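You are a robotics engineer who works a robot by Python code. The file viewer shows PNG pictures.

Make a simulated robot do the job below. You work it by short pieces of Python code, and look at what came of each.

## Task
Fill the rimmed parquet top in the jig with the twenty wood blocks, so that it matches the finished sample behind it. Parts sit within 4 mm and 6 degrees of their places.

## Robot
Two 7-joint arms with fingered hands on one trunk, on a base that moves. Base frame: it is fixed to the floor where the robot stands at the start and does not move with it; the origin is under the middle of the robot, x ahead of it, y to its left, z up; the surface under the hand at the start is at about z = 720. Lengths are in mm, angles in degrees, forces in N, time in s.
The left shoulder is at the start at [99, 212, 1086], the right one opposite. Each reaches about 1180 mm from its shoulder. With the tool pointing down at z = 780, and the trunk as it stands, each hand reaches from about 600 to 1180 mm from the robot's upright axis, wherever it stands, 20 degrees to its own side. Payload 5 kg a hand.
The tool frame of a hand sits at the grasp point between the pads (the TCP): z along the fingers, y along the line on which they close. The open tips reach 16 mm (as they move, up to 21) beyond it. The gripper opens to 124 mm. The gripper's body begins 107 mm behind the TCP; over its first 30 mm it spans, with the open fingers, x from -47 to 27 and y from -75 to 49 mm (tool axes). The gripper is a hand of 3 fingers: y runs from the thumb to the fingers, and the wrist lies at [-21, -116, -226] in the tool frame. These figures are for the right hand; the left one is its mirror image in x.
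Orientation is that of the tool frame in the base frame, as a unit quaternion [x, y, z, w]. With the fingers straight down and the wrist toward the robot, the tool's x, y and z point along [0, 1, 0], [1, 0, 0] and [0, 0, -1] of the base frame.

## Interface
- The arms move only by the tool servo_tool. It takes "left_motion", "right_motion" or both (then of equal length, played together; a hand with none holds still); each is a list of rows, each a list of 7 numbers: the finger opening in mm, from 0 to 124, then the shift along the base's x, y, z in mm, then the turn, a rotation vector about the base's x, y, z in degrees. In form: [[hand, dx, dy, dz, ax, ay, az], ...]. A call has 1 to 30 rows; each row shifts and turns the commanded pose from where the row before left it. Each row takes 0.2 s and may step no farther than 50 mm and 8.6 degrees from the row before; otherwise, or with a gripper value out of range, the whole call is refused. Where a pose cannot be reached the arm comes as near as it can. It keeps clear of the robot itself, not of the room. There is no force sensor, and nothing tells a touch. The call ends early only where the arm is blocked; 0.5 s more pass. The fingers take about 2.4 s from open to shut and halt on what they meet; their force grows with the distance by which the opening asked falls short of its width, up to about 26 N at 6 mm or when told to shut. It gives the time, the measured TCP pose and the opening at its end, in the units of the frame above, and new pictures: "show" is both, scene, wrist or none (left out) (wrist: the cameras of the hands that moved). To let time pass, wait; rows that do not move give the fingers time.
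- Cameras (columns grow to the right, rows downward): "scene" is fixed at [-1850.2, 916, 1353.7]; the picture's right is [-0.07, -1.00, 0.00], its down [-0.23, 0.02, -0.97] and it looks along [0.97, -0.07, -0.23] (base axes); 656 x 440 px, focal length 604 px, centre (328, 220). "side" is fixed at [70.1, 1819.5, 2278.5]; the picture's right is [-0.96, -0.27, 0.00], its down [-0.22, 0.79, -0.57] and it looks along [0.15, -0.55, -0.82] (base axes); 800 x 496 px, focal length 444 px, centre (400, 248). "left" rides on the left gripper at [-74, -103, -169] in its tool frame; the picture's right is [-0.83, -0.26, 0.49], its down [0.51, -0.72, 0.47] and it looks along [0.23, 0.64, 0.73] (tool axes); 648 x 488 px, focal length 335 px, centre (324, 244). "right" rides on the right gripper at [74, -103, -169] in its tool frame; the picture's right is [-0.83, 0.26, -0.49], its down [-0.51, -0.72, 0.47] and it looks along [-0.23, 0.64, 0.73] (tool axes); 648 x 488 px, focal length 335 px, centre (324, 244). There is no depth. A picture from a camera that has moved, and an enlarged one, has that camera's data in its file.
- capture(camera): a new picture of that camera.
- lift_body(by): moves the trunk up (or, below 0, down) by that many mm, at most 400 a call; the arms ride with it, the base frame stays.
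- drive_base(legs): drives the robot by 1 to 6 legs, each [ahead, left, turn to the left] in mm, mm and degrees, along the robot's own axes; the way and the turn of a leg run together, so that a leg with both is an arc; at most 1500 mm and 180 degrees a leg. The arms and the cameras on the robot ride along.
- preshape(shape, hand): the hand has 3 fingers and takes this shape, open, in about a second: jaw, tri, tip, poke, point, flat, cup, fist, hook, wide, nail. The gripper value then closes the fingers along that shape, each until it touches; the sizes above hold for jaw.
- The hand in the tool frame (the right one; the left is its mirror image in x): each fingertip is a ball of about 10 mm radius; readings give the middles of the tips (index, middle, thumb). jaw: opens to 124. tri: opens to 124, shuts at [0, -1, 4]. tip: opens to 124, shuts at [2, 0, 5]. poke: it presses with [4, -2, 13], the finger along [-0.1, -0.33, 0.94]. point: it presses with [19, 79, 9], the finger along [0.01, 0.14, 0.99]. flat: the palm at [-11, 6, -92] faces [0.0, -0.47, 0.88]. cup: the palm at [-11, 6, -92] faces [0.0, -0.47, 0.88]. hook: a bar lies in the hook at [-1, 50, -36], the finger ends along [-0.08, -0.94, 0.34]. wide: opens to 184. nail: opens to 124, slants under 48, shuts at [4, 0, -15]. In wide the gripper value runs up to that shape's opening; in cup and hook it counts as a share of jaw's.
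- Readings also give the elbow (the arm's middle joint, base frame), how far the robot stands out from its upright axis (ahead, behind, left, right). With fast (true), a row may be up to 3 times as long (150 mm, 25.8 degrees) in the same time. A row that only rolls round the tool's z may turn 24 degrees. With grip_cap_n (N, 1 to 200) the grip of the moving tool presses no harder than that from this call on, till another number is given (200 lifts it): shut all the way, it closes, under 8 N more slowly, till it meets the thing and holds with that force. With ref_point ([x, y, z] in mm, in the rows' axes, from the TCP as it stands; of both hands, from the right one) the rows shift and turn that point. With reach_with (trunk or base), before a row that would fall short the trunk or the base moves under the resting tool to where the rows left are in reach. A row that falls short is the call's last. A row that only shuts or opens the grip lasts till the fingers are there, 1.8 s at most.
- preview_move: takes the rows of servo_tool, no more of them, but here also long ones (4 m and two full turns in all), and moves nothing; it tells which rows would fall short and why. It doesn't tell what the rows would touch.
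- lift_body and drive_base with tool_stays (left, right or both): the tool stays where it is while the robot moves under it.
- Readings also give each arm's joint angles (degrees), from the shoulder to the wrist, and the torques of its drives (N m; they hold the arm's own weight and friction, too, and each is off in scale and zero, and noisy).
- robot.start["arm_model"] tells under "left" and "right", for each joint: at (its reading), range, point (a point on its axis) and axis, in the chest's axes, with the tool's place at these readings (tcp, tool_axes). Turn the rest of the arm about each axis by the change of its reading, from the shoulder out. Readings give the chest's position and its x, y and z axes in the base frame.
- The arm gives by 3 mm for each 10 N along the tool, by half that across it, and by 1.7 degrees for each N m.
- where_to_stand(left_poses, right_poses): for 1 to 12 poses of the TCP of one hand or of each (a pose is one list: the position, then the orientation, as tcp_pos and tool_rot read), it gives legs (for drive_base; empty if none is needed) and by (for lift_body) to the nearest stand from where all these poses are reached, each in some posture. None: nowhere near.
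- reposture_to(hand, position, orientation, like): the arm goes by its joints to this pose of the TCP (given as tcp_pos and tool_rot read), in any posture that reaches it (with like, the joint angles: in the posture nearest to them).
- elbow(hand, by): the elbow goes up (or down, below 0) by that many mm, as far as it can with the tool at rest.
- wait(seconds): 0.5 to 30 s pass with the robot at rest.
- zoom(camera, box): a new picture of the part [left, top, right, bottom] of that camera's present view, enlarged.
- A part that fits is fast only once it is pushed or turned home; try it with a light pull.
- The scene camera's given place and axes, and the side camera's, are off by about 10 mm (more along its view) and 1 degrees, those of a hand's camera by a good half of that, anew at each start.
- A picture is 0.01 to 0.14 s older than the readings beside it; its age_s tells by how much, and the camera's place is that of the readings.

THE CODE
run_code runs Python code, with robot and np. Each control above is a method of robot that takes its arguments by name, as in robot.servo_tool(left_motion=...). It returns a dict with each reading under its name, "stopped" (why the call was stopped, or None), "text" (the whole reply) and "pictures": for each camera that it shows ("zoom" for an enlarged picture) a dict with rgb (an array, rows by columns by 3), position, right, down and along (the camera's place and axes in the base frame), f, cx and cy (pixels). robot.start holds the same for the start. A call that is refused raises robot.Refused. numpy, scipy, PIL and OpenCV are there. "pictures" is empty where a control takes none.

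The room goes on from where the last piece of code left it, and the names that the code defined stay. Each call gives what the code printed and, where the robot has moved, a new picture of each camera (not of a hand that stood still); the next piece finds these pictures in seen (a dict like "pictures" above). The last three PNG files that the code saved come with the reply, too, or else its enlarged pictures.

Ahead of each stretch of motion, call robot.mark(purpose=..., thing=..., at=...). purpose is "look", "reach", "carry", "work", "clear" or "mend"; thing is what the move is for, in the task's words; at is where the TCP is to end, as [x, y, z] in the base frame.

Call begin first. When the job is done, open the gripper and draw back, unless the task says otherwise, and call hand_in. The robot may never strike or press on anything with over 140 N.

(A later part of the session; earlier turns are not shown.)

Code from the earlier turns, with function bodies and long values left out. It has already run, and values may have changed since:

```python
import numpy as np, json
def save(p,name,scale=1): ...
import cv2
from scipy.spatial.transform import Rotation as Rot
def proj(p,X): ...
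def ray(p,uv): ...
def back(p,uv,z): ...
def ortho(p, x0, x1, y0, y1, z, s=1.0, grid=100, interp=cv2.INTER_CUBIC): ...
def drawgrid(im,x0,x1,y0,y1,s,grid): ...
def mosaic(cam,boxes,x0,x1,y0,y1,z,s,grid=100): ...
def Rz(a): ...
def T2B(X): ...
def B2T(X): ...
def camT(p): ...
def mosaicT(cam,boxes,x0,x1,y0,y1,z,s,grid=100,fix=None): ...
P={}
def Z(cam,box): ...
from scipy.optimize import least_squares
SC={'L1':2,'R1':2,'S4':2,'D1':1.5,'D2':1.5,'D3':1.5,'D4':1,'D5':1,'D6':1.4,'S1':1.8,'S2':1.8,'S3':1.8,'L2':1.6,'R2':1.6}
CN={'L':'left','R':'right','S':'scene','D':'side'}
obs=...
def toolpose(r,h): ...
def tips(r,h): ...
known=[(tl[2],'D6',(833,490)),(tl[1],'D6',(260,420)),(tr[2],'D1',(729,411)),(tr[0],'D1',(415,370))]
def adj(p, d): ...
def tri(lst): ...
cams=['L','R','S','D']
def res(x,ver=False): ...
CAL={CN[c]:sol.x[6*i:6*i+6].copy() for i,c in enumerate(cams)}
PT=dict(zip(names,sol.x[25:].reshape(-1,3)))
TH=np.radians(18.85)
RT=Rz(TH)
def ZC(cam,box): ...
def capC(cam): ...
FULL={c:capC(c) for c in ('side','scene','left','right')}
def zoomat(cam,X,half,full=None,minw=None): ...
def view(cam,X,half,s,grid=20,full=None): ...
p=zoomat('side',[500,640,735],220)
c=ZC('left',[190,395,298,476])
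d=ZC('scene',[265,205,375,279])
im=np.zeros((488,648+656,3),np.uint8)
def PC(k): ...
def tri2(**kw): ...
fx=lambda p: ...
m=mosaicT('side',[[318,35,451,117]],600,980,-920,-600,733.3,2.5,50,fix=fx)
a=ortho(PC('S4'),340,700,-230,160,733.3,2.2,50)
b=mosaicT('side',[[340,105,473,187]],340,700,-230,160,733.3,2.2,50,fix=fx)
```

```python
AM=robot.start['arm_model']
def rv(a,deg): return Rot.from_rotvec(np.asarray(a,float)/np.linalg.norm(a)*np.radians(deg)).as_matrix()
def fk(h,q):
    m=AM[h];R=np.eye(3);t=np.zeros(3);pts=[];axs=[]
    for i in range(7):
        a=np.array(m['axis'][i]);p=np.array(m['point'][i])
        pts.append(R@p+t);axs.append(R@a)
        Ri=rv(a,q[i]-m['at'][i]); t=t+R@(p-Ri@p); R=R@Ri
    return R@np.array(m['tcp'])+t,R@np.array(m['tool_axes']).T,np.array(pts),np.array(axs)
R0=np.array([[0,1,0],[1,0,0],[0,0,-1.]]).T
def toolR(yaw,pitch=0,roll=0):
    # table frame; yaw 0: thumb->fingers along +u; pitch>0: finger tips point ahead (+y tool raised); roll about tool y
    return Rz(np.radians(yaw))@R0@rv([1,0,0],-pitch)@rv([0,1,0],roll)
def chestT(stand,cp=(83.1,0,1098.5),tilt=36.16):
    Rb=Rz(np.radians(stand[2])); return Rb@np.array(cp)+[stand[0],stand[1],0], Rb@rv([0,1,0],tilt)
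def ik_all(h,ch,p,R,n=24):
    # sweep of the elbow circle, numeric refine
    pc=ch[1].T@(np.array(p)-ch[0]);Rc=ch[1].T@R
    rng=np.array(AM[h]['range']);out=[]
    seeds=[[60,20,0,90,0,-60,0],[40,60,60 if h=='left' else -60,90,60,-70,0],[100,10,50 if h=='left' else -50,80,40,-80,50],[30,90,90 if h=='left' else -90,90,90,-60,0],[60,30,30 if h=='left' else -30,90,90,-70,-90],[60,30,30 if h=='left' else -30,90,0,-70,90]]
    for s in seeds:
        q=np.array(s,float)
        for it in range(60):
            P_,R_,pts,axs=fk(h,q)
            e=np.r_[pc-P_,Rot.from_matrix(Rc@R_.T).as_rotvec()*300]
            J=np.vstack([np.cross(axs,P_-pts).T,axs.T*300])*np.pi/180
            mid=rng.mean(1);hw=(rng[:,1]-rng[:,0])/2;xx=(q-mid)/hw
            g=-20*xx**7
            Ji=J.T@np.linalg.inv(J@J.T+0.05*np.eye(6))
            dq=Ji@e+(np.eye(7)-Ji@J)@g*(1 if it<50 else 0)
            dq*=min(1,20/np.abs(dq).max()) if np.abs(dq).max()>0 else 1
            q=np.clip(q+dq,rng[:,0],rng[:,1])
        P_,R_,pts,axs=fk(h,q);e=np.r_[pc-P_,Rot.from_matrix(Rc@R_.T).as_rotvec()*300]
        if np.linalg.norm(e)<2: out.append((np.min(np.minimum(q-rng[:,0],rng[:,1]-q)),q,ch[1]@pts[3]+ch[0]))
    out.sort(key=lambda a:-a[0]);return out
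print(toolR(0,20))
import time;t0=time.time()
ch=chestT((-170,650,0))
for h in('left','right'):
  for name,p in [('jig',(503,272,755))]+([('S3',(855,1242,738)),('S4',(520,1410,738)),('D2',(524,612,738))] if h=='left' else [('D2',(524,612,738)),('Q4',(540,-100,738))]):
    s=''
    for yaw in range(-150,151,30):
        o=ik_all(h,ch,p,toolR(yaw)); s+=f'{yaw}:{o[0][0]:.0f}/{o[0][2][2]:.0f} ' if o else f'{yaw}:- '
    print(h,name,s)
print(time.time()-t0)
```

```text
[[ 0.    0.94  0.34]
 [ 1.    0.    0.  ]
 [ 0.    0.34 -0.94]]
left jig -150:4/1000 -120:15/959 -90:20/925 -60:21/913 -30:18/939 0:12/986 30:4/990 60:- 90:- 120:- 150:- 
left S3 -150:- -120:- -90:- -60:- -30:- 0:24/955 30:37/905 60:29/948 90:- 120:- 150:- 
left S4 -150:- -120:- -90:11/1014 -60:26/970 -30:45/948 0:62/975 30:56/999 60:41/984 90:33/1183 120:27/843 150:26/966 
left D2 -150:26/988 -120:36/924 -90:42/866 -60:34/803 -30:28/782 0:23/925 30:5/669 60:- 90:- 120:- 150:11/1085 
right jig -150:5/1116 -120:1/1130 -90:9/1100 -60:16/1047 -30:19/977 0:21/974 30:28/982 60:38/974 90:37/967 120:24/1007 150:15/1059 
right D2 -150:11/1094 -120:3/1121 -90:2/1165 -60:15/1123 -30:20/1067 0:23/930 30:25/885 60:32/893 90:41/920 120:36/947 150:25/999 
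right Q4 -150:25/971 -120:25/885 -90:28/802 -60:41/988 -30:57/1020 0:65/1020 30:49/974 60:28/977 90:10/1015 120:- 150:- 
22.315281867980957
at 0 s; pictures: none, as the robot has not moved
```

```python
def poseB(p,R): return list(T2B(p))+list(Rot.from_matrix(RT@R).as_quat())
Lp=[poseB((855,1242,738),toolR(0,10)),poseB((520,1410,738),toolR(-90)),poseB((503,176,755),toolR(-90)),poseB((503,368,755),toolR(-90)),poseB((738,1135,738),toolR(-7))]
Rp=[poseB((400,730,738),toolR(6)),poseB((599,272,755),toolR(0)),poseB((525,95,738),toolR(60))]
r=robot.where_to_stand(left_poses=Lp,right_poses=Rp);print(r['text'])
for st in [(-200,680,0),(-170,620,0),(-200,620,10)]:
    ch=chestT(st);print(st)
    for h,L in(('left',Lp),('right',Rp)):
        for q in L:
            o=ik_all(h,ch,B2T(q[:3]),RT.T@Rot.from_quat(q[3:]).as_matrix())
            print('  ',h,B2T(q[:3]).round(),(round(o[0][0]),o[0][1].round(),o[0][2].round()) if o else None)
```

```text
legs: [[-75.0, 675.0, 0.0]]
by: 100.0
(-200, 680, 0)
   left [ 855. 1242.  738.] (34, array([ 99.,  33., -26.,  36.,  51., -50., -17.]), array([ 276., 1141.,  926.]))
   left [ 520. 1410.  738.] (12, array([ 109.,   57.,  -69.,   27.,  112., -103., -118.]), array([ 181., 1273., 1012.]))
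   left [503. 176. 755.] (2, array([113., -21., -83.,  47.,  90., -56., -28.]), array([322., 686., 992.]))
   left [503. 368. 755.] (26, array([103.,   3., -71.,  79.,  76., -67., -22.]), array([344., 882., 908.]))
   left [ 738. 1135.  738.] (48, array([ 86.,  43., -32.,  72.,  52., -67.,   2.]), array([ 193., 1207.,  876.]))
   right [400. 730. 738.] (16, array([111.,  31., -92., 128.,  36., -91.,  91.]), array([313., 254., 972.]))
   right [599. 272. 755.] (41, array([ 81.,  62., -44., 103.,  52., -66.,  34.]), array([ 88.,  56., 931.]))
   right [525.  95. 738.] (40, array([ 76.,  69., -36.,  76., 106., -75., -65.]), array([ 45.,  29., 959.]))
(-170, 620, 0)
   left [ 855. 1242.  738.] (34, array([ 97.,  37., -23.,  36.,  55., -51., -23.]), array([ 287., 1109.,  927.]))
   left [ 520. 1410.  738.] None
   left [503. 176. 755.] (12, array([109., -11., -80.,  66.,  80., -59., -18.]), array([374., 708., 957.]))
   left [503. 368. 755.] (33, array([ 99.,  10., -69.,  91.,  74., -70., -19.]), array([361., 884., 884.]))
   left [ 738. 1135.  738.] (48, array([ 82.,  48., -28.,  73.,  56., -67.,  -2.]), array([ 191., 1176.,  879.]))
   right [400. 730. 738.] (17, array([117.,  22., -99., 127.,  39., -93., 101.]), array([ 380.,  266., 1008.]))
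   right [599. 272. 755.] (34, array([ 81.,  62., -47., 110.,  48., -70.,  42.]), array([123.,  -2., 930.]))
   right [525.  95. 738.] (46, array([ 70.,  73., -34.,  88., 106., -69., -58.]), array([ 43., -43., 970.]))
(-200, 620, 10)
   left [ 855. 1242.  738.] None
   left [ 520. 1410.  738.] None
   left [503. 176. 755.] None
   left [503. 368. 755.] (20, array([105.,  -3., -76.,  77.,  82., -66., -27.]), array([312., 868., 924.]))
   left [ 738. 1135.  738.] (50, array([ 95.,  32., -37.,  58.,  54., -65.,  -8.]), array([ 189., 1139.,  896.]))
   right [400. 730. 738.] (15, array([114.,  34., -96., 129.,  38., -93., 100.]), array([376., 264., 998.]))
   right [599. 272. 755.] (34, array([ 69.,  74., -37., 110.,  52., -64.,  45.]), array([118.,  -0., 976.]))
   right [525.  95. 738.] (43, array([ 33.,  73.,   7.,  87., 105., -72., -59.]), array([ 43., -19., 953.]))
at 0 s; pictures: scene, side
```

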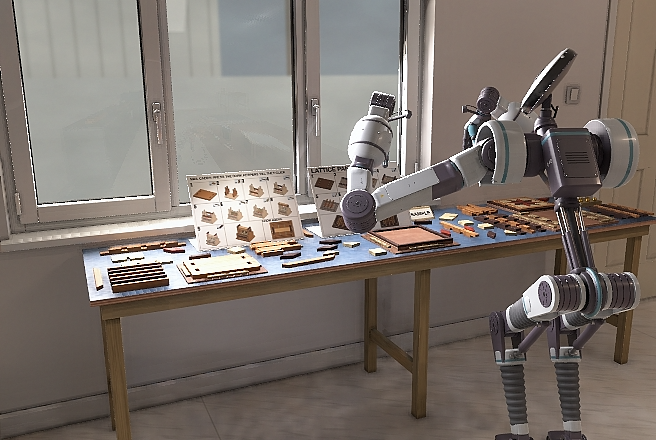

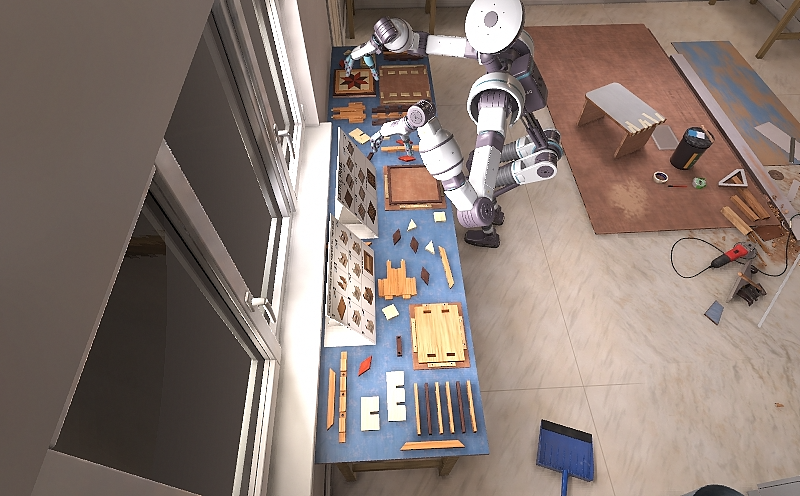

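```python
LL=[((855,1242,738),(0,10)),((520,1410,738),(90,0)),((599,272,755),(0,0)),((503,176,755),(-90,0)),((738,1135,738),(-7,0)),((562,332,755),(-90,0)),((545,254,755),(-90,0))]
RR=[((400,730,738),(6,0)),((503,368,755),(90,0)),((399,466,738),(0,0)),((562,212,755),(0,0))]
for st in [(-170,560,0),(-140,520,0),(-170,560,-6),(-200,600,-5)]:
    ch=chestT(st);s=str(st)
    for h,L in(('left',LL),('right',RR)):
        for p,a in L:
            o=ik_all(h,ch,p,toolR(*a)); s+=f' {h[0]}{o[0][0]:.0f}(e{o[0][1][3]:.0f})' if o else f' {h[0]}--'
    print(s)
```

```text
(-170, 560, 0) l-- l35(e73) l22(e82) l19(e75) l49(e66) l33(e83) l26(e78) r23(e121) r38(e106) r4(e140) r28(e116)
(-140, 520, 0) l7(e9) l39(e71) l25(e92) l25(e86) l49(e67) l39(e91) l31(e87) r23(e120) r32(e112) r2(e142) r22(e122)
(-170, 560, -6) l21(e23) l40(e75) l24(e87) l26(e81) l50(e69) l40(e88) l33(e83) r25(e118) r42(e102) r8(e136) r31(e113)
(-200, 600, -5) l12(e14) l35(e76) l22(e76) l20(e69) l50(e67) l34(e78) l26(e72) r25(e119) r41(e97) r10(e134) r37(e107)
at 0 s; pictures: none, as the robot has not moved
```

```python
ST=dict(robot.start)
def upd(r):
    for k,v in r.items():
        if k not in('pictures','text'): ST[k]=v
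    if r.get('stopped'): print('STOPPED:',r['stopped'])
    return r
def poseT(h,r=None):
    r=r or ST; p,R=toolpose(r,h); return B2T(p),RT.T@R
def leg_to(u,v,hd):
    x,y,th=ST['robot x, y, heading']; tgt=T2B([u,v,0]); turn=hd+np.degrees(TH)-th
    d=Rz(np.radians(th+turn/2)).T@(tgt-[x,y,0]); d/=np.sinc(turn/360)
    return [float(d[0]),float(d[1]),float(turn)]
leg=leg_to(-165,590,-4);print(leg)
robot.mark(purpose='reach',thing='border strips of the parquet',at=[float(a) for a in T2B([578,608,1022])])
r=upd(robot.drive_base(legs=[leg]));print(r['text'])
print(B2T(ST['robot x, y, heading'][:2]+[0]),poseT('left')[0],poseT('right')[0])
```

```text
[-278.70953597271097, 548.5186762860958, 15.05]
clock: 5.1
left_tcp_pos: [-34.7, 1119.1, 1023.1]
left_tool_rot: [0.61, 0.792, -0.001, 0.001]
left_finger_gap: 123.6
left_shape: jaw
left_fingertips: [[-8.7, 70.8, 3.6], [15.8, 71.1, 5.1], [-0.1, -72.3, 1.8]]
left_joint angles: [22.4, 65.1, 59.4, 132.3, 82.3, -104.6, 20.8]
left_joint torques: [8.56, 32.9, 12.03, -0.44, -0.16, 1.35, 0.13]
left_elbow: [-441.6, 1155.7, 916.6]
right_tcp_pos: [353.4, 758.7, 1022.9]
right_tool_rot: [0.609, 0.793, -0.001, 0.0]
right_finger_gap: 123.8
right_shape: jaw
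right_fingertips: [[9.4, 70.9, 3.4], [-16.1, 72.3, 4.3], [-0.7, -72.3, 1.7]]
right_joint angles: [112.2, 15.1, -52.8, 106.7, 43.6, -115.2, 63.8]
right_joint torques: [48.76, -2.64, 15.47, 0.53, -0.95, 1.21, 0.49]
right_elbow: [275.7, 343.5, 994.9]
trunk travel left (down, up): [-275.0, 288.0]
robot x, y, heading: [-342.4, 497.5, 14.9]
stands out: [835.0, 297.0, 743.0, 392.0]
chest position: [-263.6, 520.7, 1097.7]
chest axes: [[0.7802, 0.2079, -0.5899], [-0.258, 0.9661, -0.0007], [0.5698, 0.1528, 0.8074]]
[-163.3   581.44    0.  ] [ 328.73 1070.29 1023.1 ] [ 579.58  603.83 1022.9 ]
at 5 s; pictures: scene, right, left, side
```

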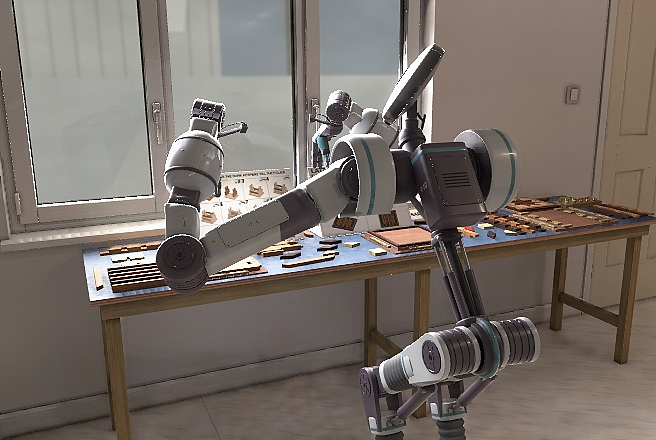

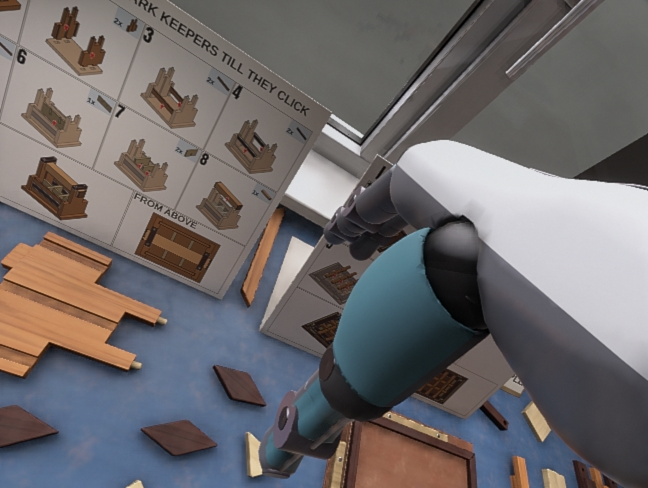

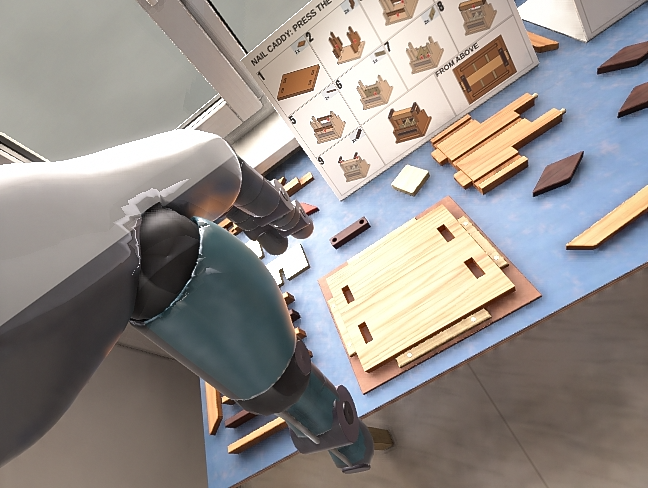

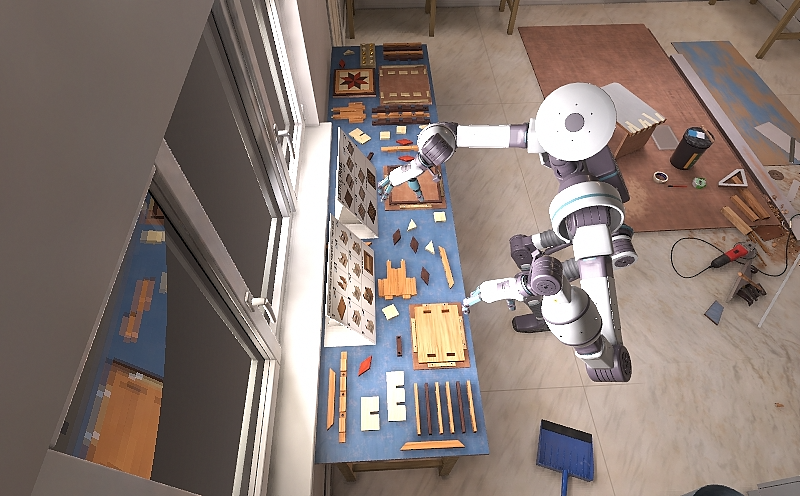

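```python
POSE={k:robot.start for k in P}
P['L3']=Z('left',[310,160,620,400]);P['L4']=Z('left',[420,0,648,180]);P['R3']=Z('right',[100,200,400,440])
for k in('L3','L4','R3'): POSE[k]=dict(ST)
save(P['L3'],'a.png',2);save(P['L4'],'b.png',2);save(P['R3'],'c.png',2)
```

```text
at 5 s; pictures: a.png, b.png, c.png
```

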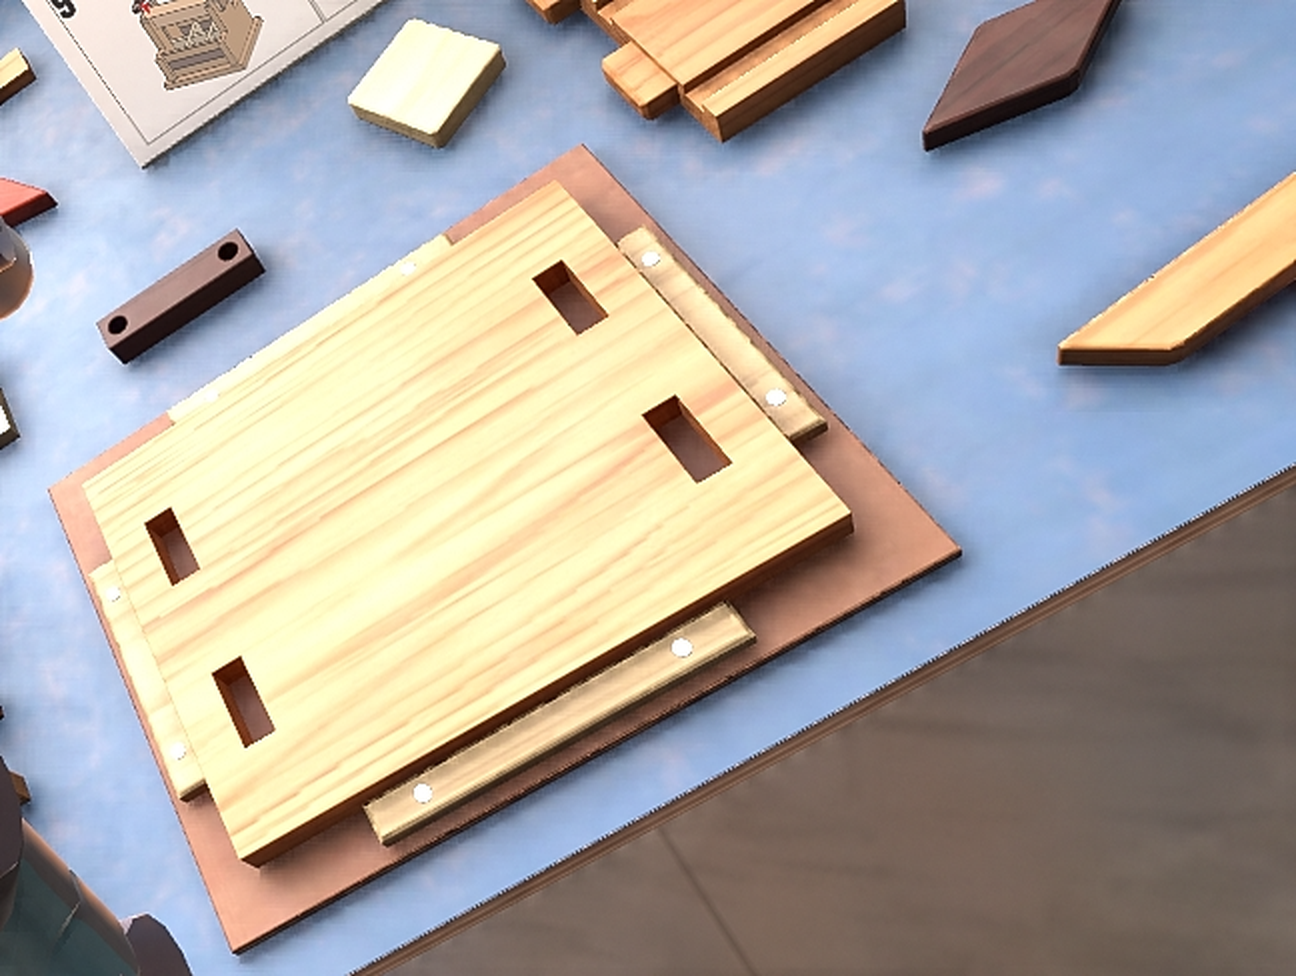

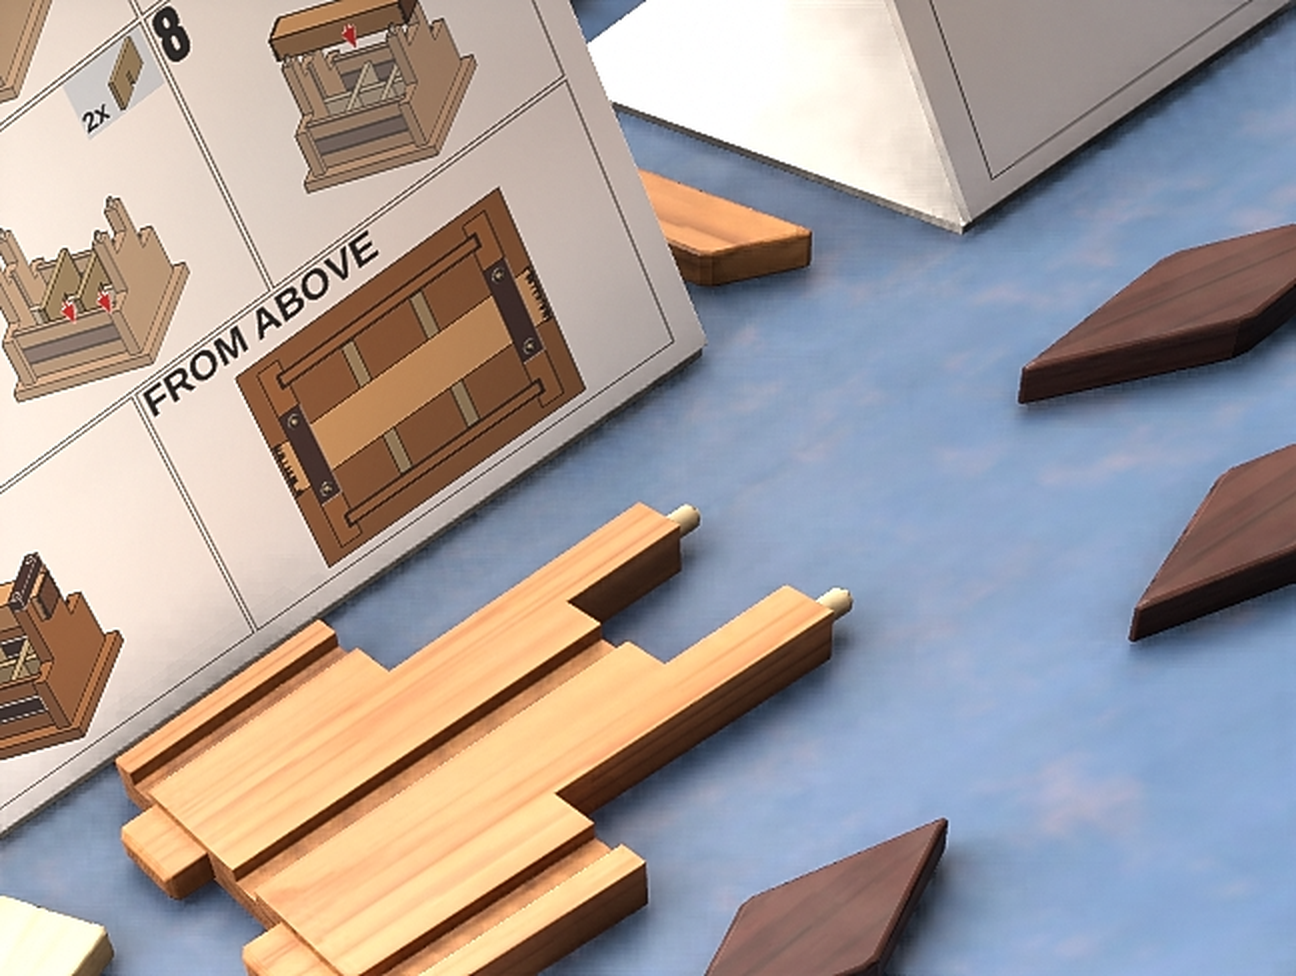

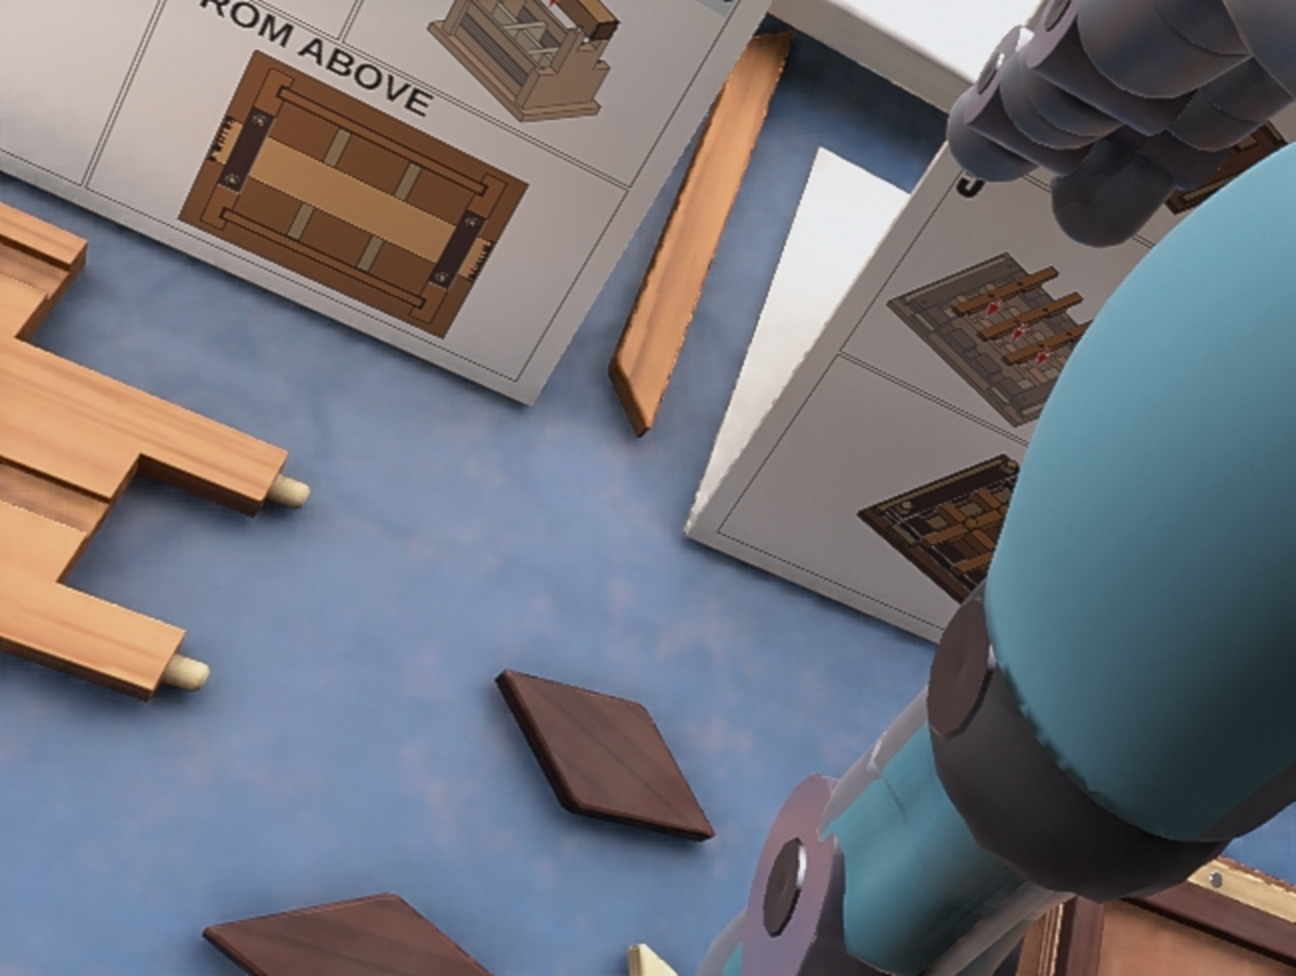

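```python
m=mosaicT('side',[[318,35,451,117]],640,950,-920,-400,733.3,2.4,50,fix=fx); save(m,'a.png')
b=mosaicT('side',[[340,105,473,187]],340,700,-230,160,733.3,2.4,50,fix=fx); save(b,'b.png')
P['R4']=Z('right',[320,370,480,488]);POSE['R4']=dict(ST);save(P['R4'],'c.png',2)
```

```text
at 5 s; pictures: a.png, b.png, c.png
```

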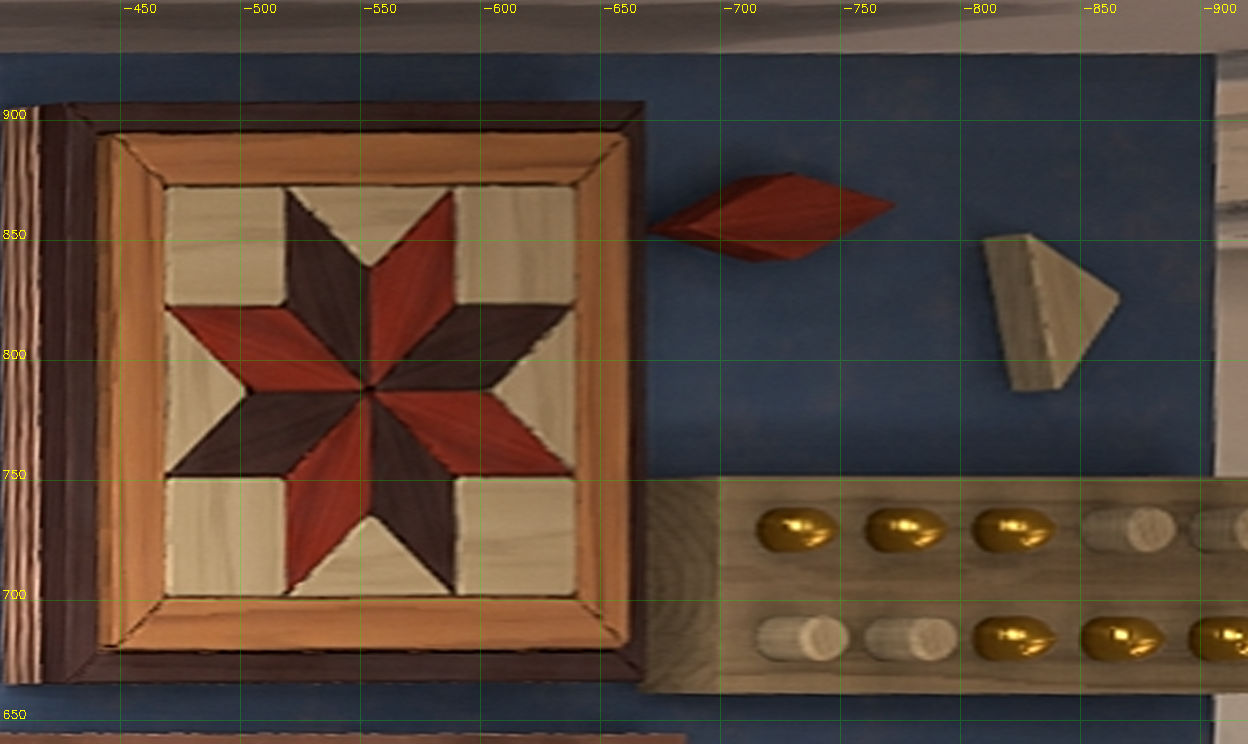

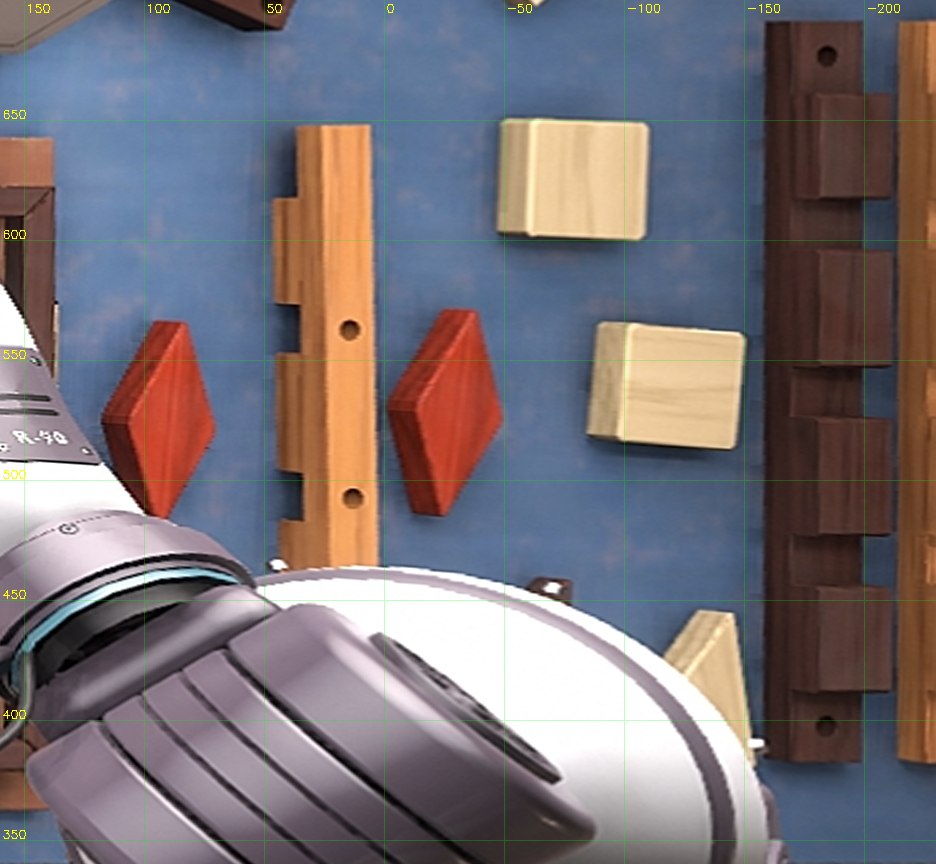

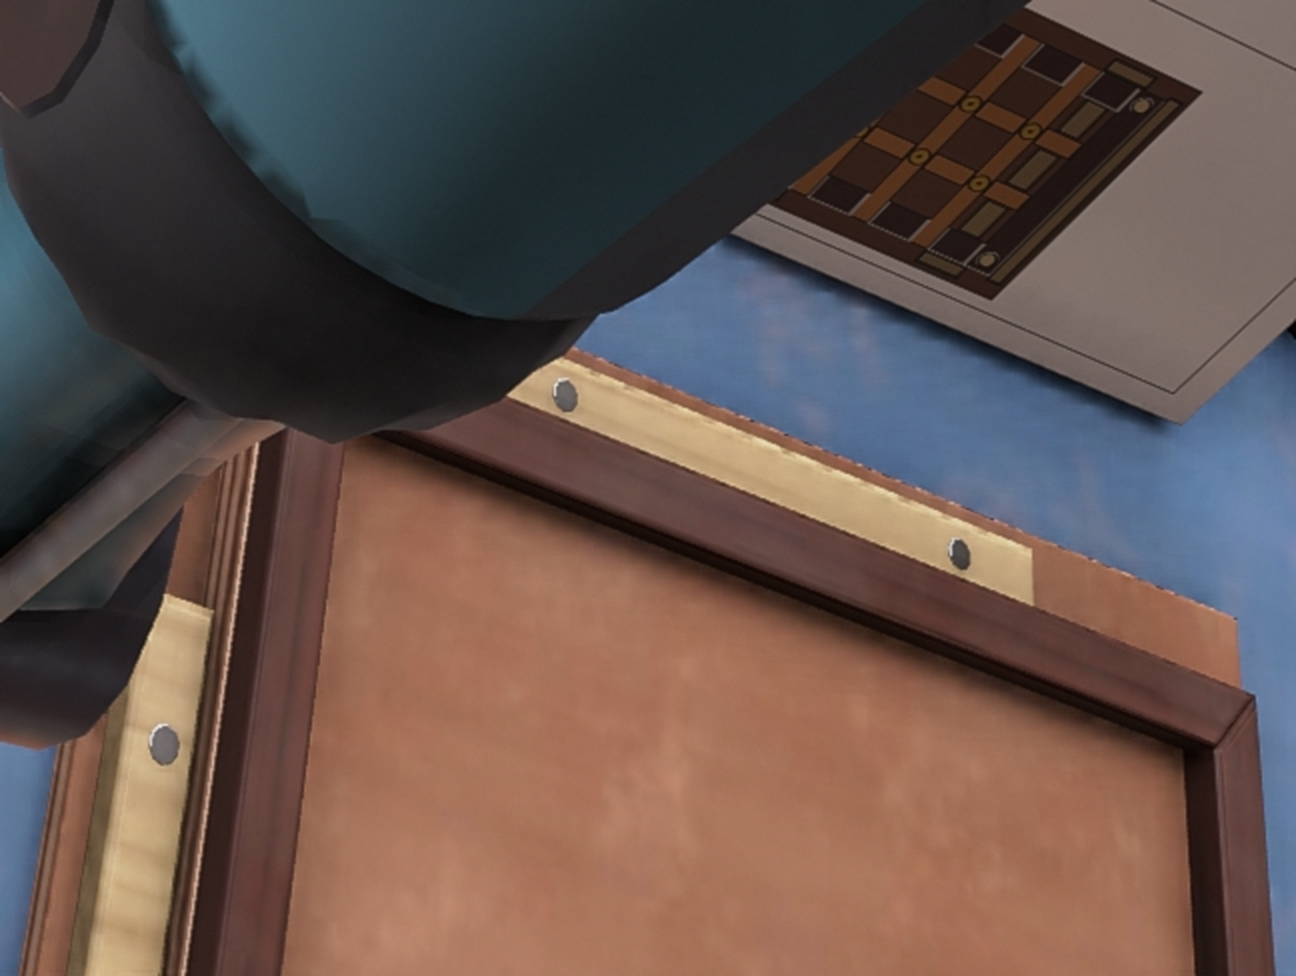

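```python
SC.update(L3=2,L4=2,R3=2,R4=2)
def addobs(n,**kw): obs.setdefault(n,{}).update(kw)
del obs['bar1']['D6']; del obs['smpFL']['S3']; del obs['dh']['S4']
addobs('cBL',L3=(48,490));addobs('cFL',L3=(234,949));addobs('cFR',L3=(961,550));addobs('cBR',L3=(584,144),D5=(411,40))
addobs('pcBL',L3=(142,166));addobs('k3',L3=(117,324),D5=(383,173));addobs('k4',L3=(228,250),D5=(383,131))
addobs('pcBR',L4=(705,346),R3=(530,405));addobs('plaBL',L4=(967,226),R3=(685,535))
addobs('iTL',L4=(235,375),R3=(255,50),D3=(664,597));addobs('iTR',L4=(499,188),R3=(528,184),D3=(667,442))
addobs('iBR',L4=(585,389),R3=(445,338),D3=(733,480));addobs('iBL',L4=(331,567),R3=(178,218),D3=(735,640))
addobs('pr1',L4=(639,502),R3=(288,451),D3=(837,528));addobs('pr2',L4=(786,586),R3=(185,631),D3=(942,524))
addobs('sBL',R3=(1216,879),R4=(565,395),L2=(331,365));addobs('sBR',R4=(959,553),L2=(506,190));addobs('sLB',R4=(164,744),L2=(332,674),D3=(969,120))
addobs('rimBR',R4=(1255,695));addobs('plBR',R4=(1237,618),L2=(638,32));addobs('plaBR',R4=(1182,423),L1=(784,797))
addobs('jTR',R4=(1202,92),L1=(572,779));addobs('jBR',R4=(992,299),L1=(663,884),L2=(424,101))
names=list(obs)
X0=np.array([tri([(adj(P[k],CAL[CN[k[0]]]),np.array(v)/SC[k]) for k,v in obs[n].items()]) for n in names])
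grp={'L1':0,'L2':0,'R1':1,'R2':1,'L3':2,'L4':2,'R3':3,'R4':3}
def res(x,ver=False):
    D={c:x[6*i:6*i+6] for i,c in enumerate(cams)}; E=x[25:49].reshape(4,6); X=x[49:].reshape(-1,3); r=[]
    Q={k:adj(P[k],D[k[0]]+(E[grp[k]] if k in grp else 0)) for k in SC}
    for n,Xi in zip(names,X):
        for k,v in obs[n].items():
            e=(proj(Q[k],Xi)*SC[k]-v); r+=list(e/1.2)
            if ver and np.linalg.norm(e)>3: print(n,k,e.round(1))
        if n.startswith('t_'): r.append((Xi[2]-x[24])/0.5)
    for Xi,k,v in known:
        e=(proj(Q[k],Xi)*SC[k]-v); r+=list(e/5)
    for c in cams:
        s=(4,0.4) if c in 'LR' else (10,0.8)
        r+=list(D[c][:3]/s[0])+list(D[c][3:]/s[1])
    r+=list((E/np.array([.4]*3+[.08]*3)).ravel())
    r.append((x[24]-720)/5)
    return np.array(r)
sol=least_squares(res,np.r_[np.concatenate([CAL[CN[c]] for c in cams]),721,np.zeros(24),X0.ravel()],loss='soft_l1')
res(sol.x,True)
cov=np.linalg.inv(sol.jac.T@sol.jac);sd=np.sqrt(np.diag(cov))
CAL={CN[c]:sol.x[6*i:6*i+6].copy() for i,c in enumerate(cams)}
for i,c in enumerate(cams): print(c,CAL[CN[c]],sd[6*i:6*i+6])
print(sol.x[24],sd[24]);print(sol.x[25:49].reshape(4,6))
PT=dict(zip(names,B2T(sol.x[49:].reshape(-1,3))))
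for n in ('rimBR','rimBL','rimFL','plBR','plBL','plFL','cBL','cFL','cFR','cBR','sBL','sBR','sLB','pcBR','plaBL','pcTR','plTL','t_sign','t_FL'): print(n,PT[n])
```

```text
rimBL D3 [0.1 3.4]
iTL L4 [0.1 3.1]
iTL D3 [  1.2 -12.1]
iBR D3 [-1.2 18.8]
L [-0.46 -0.94 -0.41 -0.44  0.4  -0.38] [2.45 1.66 1.66 0.17 0.21 0.1 ]
R [ 6.5  -0.7   0.69  0.11  0.11 -0.08] [2.22 2.28 2.19 0.23 0.18 0.14]
S [-3.68 -1.47 -6.94 -0.33  0.38  0.63] [4.51 6.82 4.15 0.17 0.11 0.15]
D [ 6.62 -3.41 -8.29 -0.03  0.08 -0.19] [6.09 3.2  4.04 0.1  0.21 0.15]
720.2498878705145 1.952912363236735
[[ 0.04  0.07  0.   -0.05  0.   -0.01]
 [-0.   -0.07  0.05  0.06 -0.02 -0.03]
 [-0.05 -0.08 -0.    0.03  0.01 -0.01]
 [ 0.04  0.06 -0.05 -0.06  0.02  0.02]]
rimBR [622.02 151.37 746.94]
rimBL [621.91 391.94 746.3 ]
rimFL [381.94 391.32 746.14]
plBR [642.19 130.56 725.83]
plBL [642.12 412.14 727.06]
plFL [362.95 410.35 724.75]
cBL [ 564.28 1157.98  726.89]
cFL [ 360.09 1157.45  726.19]
cFR [358.95 895.43 726.11]
cBR [564.69 894.48 725.02]
sBL [630.2  322.84 735.1 ]
sBR [630.47 220.34 734.53]
sLB [552.71 400.58 735.82]
pcBR [697.5  633.62 725.59]
plaBL [677.04 563.48 723.82]
pcTR [849.45 631.97 984.87]
plTL [825.95 565.28 984.73]
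t_sign [771.81 -28.4  720.33]
t_FL [ 337.05 1445.35  720.17]
at 5 s; pictures: none, as the robot has not moved
```

```python
from scipy.ndimage import map_coordinates, gaussian_filter1d
ZT=720.0;ZF=738.0;TK=12.0;DL=0.38;CH=0.8
JIG=np.array([502.0,271.5,0.0])
def shrink(V,d):
    V=np.array(V,float);n=len(V);out=[]
    for i in range(n):
        a,b,c=V[i-1],V[i],V[(i+1)%n]
        n1=np.array([(b-a)[1],-(b-a)[0]]);n1/=np.linalg.norm(n1);n2=np.array([(c-b)[1],-(c-b)[0]]);n2/=np.linalg.norm(n2)
        out.append(np.linalg.solve([n1,n2],[n1@b-d,n2@b-d]))
    return np.array(out)
s2=np.sqrt(.5);HI=50+50*s2
NOM={'Q':[(25,-25),(25,25),(-25,25),(-25,-25)],
 'R':[(50*np.cos(np.pi/8),0),(0,50*np.sin(np.pi/8)),(-50*np.cos(np.pi/8),0),(0,-50*np.sin(np.pi/8))],   # x = long axis
 'T':[(25*s2,-50*s2),(25*s2,50*s2),(-25*s2,0)],      # x = outward normal of the long side; origin at mid height
 'S':[(11,-HI-22),(11,HI+22),(-11,HI),(-11,-HI)]}     # x = outward normal of the long side
SH={k:shrink(v,DL) for k,v in NOM.items()}
def poseM(x):
    # x: u,v,yaw,z(bottom),tilt about own x, own y
    x=list(x)+[0]*(6-len(x))
    R=Rz(np.radians(x[2]))@Rot.from_rotvec(np.radians([x[4],x[5],0])).as_matrix()
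    return np.array([x[0],x[1],x[3]+TK])-R@[0,0,TK],R
def sil_edges(kind,x,cam,mode='sil'):
    t,R=poseM(x);c=R.T@(cam['position']-t);V=SH[kind];E=[]
    for i in range(len(V)):
        a,b=V[i],V[(i+1)%len(V)];e=(b-a)/np.linalg.norm(b-a);n=np.array([e[1],-e[0]])
        a=a+e*4;b=b-e*4;dn=n@(c[:2]-a);dz=c[2]-TK
        def add(ins,z): E.append((np.r_[a-n*ins,z],np.r_[b-n*ins,z],np.r_[n,0],i))
        if dn*TK/dz>CH*0+0.0 and dn>0:
            if mode=='sil': add(0,0.0)
            else: add(CH,TK)
        elif -dn<dz: add(0,TK-CH)
        else: add(CH,TK)
    return E
def imf(p):
    if 'lin' not in p: p['lin']=cv2.GaussianBlur(p['rgb'].astype(np.float32),(0,0),0.7)
    return p['lin']
def find_edge(p,A,B,n,rng,step=2.0,minG=6,mask=None):
    L=np.linalg.norm(B-A);k=max(2,int(L/step));e=(B-A)/L
    C=A+np.linspace(0,1,k)[:,None]*(B-A);ts=np.arange(-rng-0.6,rng+0.61,0.1)
    X=C[:,None,None]+ts[None,:,None,None]*n+np.array([-.7,0,.7])[None,None,:,None]*e
    uv=proj(p,X)-0.5;I=imf(p);H,W=I.shape[:2]
    ok=((uv[...,0]>1)&(uv[...,0]<W-2)&(uv[...,1]>1)&(uv[...,1]<H-2)).all((1,2))
    pr=np.stack([map_coordinates(I[...,c],[uv[...,1],uv[...,0]],order=1,mode='nearest').mean(2) for c in range(3)],-1)
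    G=np.linalg.norm(gaussian_filter1d(pr,1.2,axis=1,order=1),axis=-1)*10
    out=[]
    for j in range(k):
        if not ok[j]: continue
        g=G[j];w=g*np.exp(-.5*(ts/(rng*0.9))**2);pk=np.where((g[1:-1]>=g[:-2])&(g[1:-1]>g[2:]))[0]+1
        pk=pk[np.abs(ts[pk])<=rng]
        if len(pk)==0: continue
        i=pk[np.argmax(w[pk])]
        if g[i]<minG: continue
        d=0.5*(g[i-1]-g[i+1])/(g[i-1]-2*g[i]+g[i+1]-1e-9)
        Xp=C[j]+(ts[i]+0.1*d)*n
        if mask is not None and mask(p,Xp): continue
        out.append(proj(p,Xp))
    return np.array(out).reshape(-1,2)
def edge_res(p,uv,A,n):
    # horizontal offset (mm) of picture points from the edge through A with normal n, in the edge's own plane
    up=edge_res.up;r=ray(p,uv);t=((A-p['position'])@up)/(r@up)
    return (p['position']+t[:,None]*r-A)@n
edge_res.up=np.array([0,0,1.])
def fit(pics,kind,x0,free=(0,1,2),rngs=(3,1.5,0.8),mode='sil',sides=None,prior=None,mask=None,ver=False):
    if isinstance(pics,dict): pics=[pics]
    x=np.array(list(x0)+[0]*(6-len(x0)),float);x00=x.copy();free=list(free)
    for rg in rngs:
        t,R=poseM(x);O=[]
        for p in pics:
            for a,b,n,i in sil_edges(kind,x,p,mode):
                if sides is not None and i not in sides: continue
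                uv=find_edge(p,t+R@a,t+R@b,R@n,rg,mask=mask)
                if len(uv): O.append((p,uv,a,n,i))
        def f(y,raw=False):
            xx=x.copy();xx[free]=y;t,R=poseM(xx);edge_res.up=R[:,2]
            r=[edge_res(p,uv,t+R@a,R@n) for p,uv,a,n,i in O];edge_res.up=np.array([0,0,1.])
            if raw: return r
            pr=(xx-x00)[free]/np.array(prior if prior is not None else [30,30,30,10,10,10])[free]*0.15
            return np.r_[np.concatenate(r),pr]
        s=least_squares(f,x[free],loss='cauchy',f_scale=max(0.12,rg/6));x[free]=s.x
    rr=f(s.x,True);info=[(o[4],int((np.abs(r)<0.3).sum()),len(r),round(float(np.median(r)),2)) for o,r in zip(O,rr)]
    fit.O=[(o[0],o[1],np.abs(r)<0.3) for o,r in zip(O,rr)];fit.info=info
    if ver: print(kind,x.round(2),info)
    return x
def overlay(p,items,scale=2,pts=True,bottom=True):
    im=cv2.resize(p['rgb'],None,fx=scale,fy=scale,interpolation=cv2.INTER_CUBIC)
    for kind,x,col in items:
        t,R=poseM(x)
        for z in ((TK-CH,0) if bottom else (TK-CH,)):
            V=np.c_[SH[kind],np.full(len(SH[kind]),z)]@R.T+t
            uv=(proj(p,V)*scale-0.5)*16
            ov=im.copy();cv2.polylines(ov,[uv.astype(np.int32)],True,col,1,cv2.LINE_AA,4);im=cv2.addWeighted(ov,.75 if z else .45,im,.25 if z else .55,0)
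    if pts and hasattr(fit,'O'):
        for q,uv,ok in fit.O:
            if q is p:
                for a,o in zip(uv,ok): cv2.circle(im,tuple(((a*scale-0.5)*16).astype(int)),24,(0,255,0) if o else (255,0,255),-1,cv2.LINE_AA,4)
    return im
FULL={c:capC(c) for c in ('side','scene','left','right')}
BL={'S1':('S',[398,732,6.5]),'S3':('S',[855,1242,0]),'S4':('S',[521,1411,90]),'Q1':('Q',[638,926,24]),'Q2':('Q',[399,466,2]),
'D1':('R',[597,567,73]),'D2':('R',[524,611,-86]),'D3':('R',[491,768,-82]),'Rr1':('R',[739,1134,55]),'T1':('T',[523,511,-20]),'T2':('T',[462,632,185]),
'Rr2':('R',[526,89,-4]),'Rr3':('R',[528,-31,-9]),'Q3':('Q',[625,-85,-2]),'Q4':('Q',[539,-124,-5]),'Rr4':('R',[859,-731,-84]),'T4':('T',[823,-851,80])}
tiles=[]
for n,(k,x) in BL.items():
    p=zoomat('side',[x[0],x[1],732],115 if k=='S' else 50)
    x=fit(p,k,list(x)+[ZT],rngs=(6,3,1.5));BL[n]=(k,x);print(n,x[:3],fit.info)
    im=overlay(p,[(k,x,(255,255,0))],1);c=proj(p,[x[0],x[1],726]).astype(int);hw=190 if k=='S' else 95
    im=cv2.copyMakeBorder(im,200,200,200,200,0)[c[1]+200-hw:c[1]+200+hw,c[0]+200-hw:c[0]+200+hw];im=cv2.resize(im,(300,300),interpolation=cv2.INTER_CUBIC)
    cv2.putText(im,n,(5,20),0,.7,(255,255,255),2);tiles.append(im)
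while len(tiles)%6: tiles.append(np.zeros_like(tiles[0]))
save(np.vstack([np.hstack(tiles[i:i+6]) for i in range(0,len(tiles),6)]),'a.png')
```

```text
S1 [396.91 728.95   6.63] [(0, 101, 102, -0.1), (1, 10, 11, 0.11), (2, 60, 81, -0.23), (3, 9, 11, 0.14)]
S3 [ 855.96 1243.51   -0.55] [(0, 68, 102, -0.1), (1, 11, 11, -0.05), (2, 63, 81, -0.09), (3, 11, 11, -0.07)]
S4 [ 519.72 1410.87   89.64] [(0, 101, 102, 0.02), (2, 3, 25, 0.4), (3, 11, 11, 0.01)]
Q1 [638.43 925.44  24.4 ] [(0, 19, 20, -0.02), (1, 16, 20, -0.19), (2, 20, 20, -0.05), (3, 15, 20, -0.25)]
Q2 [397.73 464.16   2.05] [(0, 19, 20, -0.05), (1, 17, 20, 0.08), (2, 19, 20, -0.05), (3, 18, 20, 0.08)]
D1 [596.37 563.95  73.75] [(0, 20, 20, 0.1), (1, 18, 20, 0.17), (2, 20, 20, 0.13), (3, 16, 20, 0.16)]
D2 [522.9  609.6  -86.07] [(0, 18, 20, 0.17), (1, 19, 20, 0.14), (2, 20, 20, 0.11), (3, 20, 20, 0.17)]
D3 [490.25 766.85 -81.17] [(0, 20, 20, 0.06), (1, 20, 20, 0.09), (2, 0, 20, 0.44), (3, 20, 20, 0.13)]
Rr1 [ 740.65 1136.16   55.84] [(0, 20, 20, -0.04), (1, 19, 20, -0.09), (2, 20, 20, -0.05), (3, 0, 20, -1.24)]
T1 [521.59 509.65 -20.48] [(0, 27, 30, -0.04), (1, 19, 20, -0.02), (2, 20, 20, -0.04)]
T2 [461.09 630.49 185.04] [(0, 25, 30, -0.14), (1, 17, 20, -0.13), (2, 20, 20, -0.11)]
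Rr2 [521.95  86.49  -6.74] [(0, 20, 20, 0.12), (1, 10, 15, 0.19), (2, 17, 19, 0.1), (3, 19, 20, 0.06)]
Rr3 [526.86 -33.59  -8.84] [(0, 18, 20, 0.16), (1, 20, 20, 0.12), (2, 15, 20, 0.21), (3, 20, 20, 0.17)]
Q3 [624.71 -87.47  -2.63] [(0, 12, 20, -0.24), (1, 19, 20, -0.01), (2, 15, 18, -0.13), (3, 20, 20, -0.04)]
Q4 [ 538.06 -126.89   -5.12] [(0, 14, 20, -0.15), (1, 12, 20, -0.14), (2, 10, 19, -0.28), (3, 14, 20, -0.07)]
Rr4 [ 859.89 -734.65  -83.96] [(0, 17, 20, -0.01), (1, 19, 20, 0.01), (2, 20, 20, -0.03), (3, 20, 20, -0.0)]
T4 [ 822.96 -856.08  101.16] [(0, 23, 30, 0.02), (1, 20, 20, 0.06), (2, 20, 20, 0.03)]
at 5 s; pictures: a.png
```

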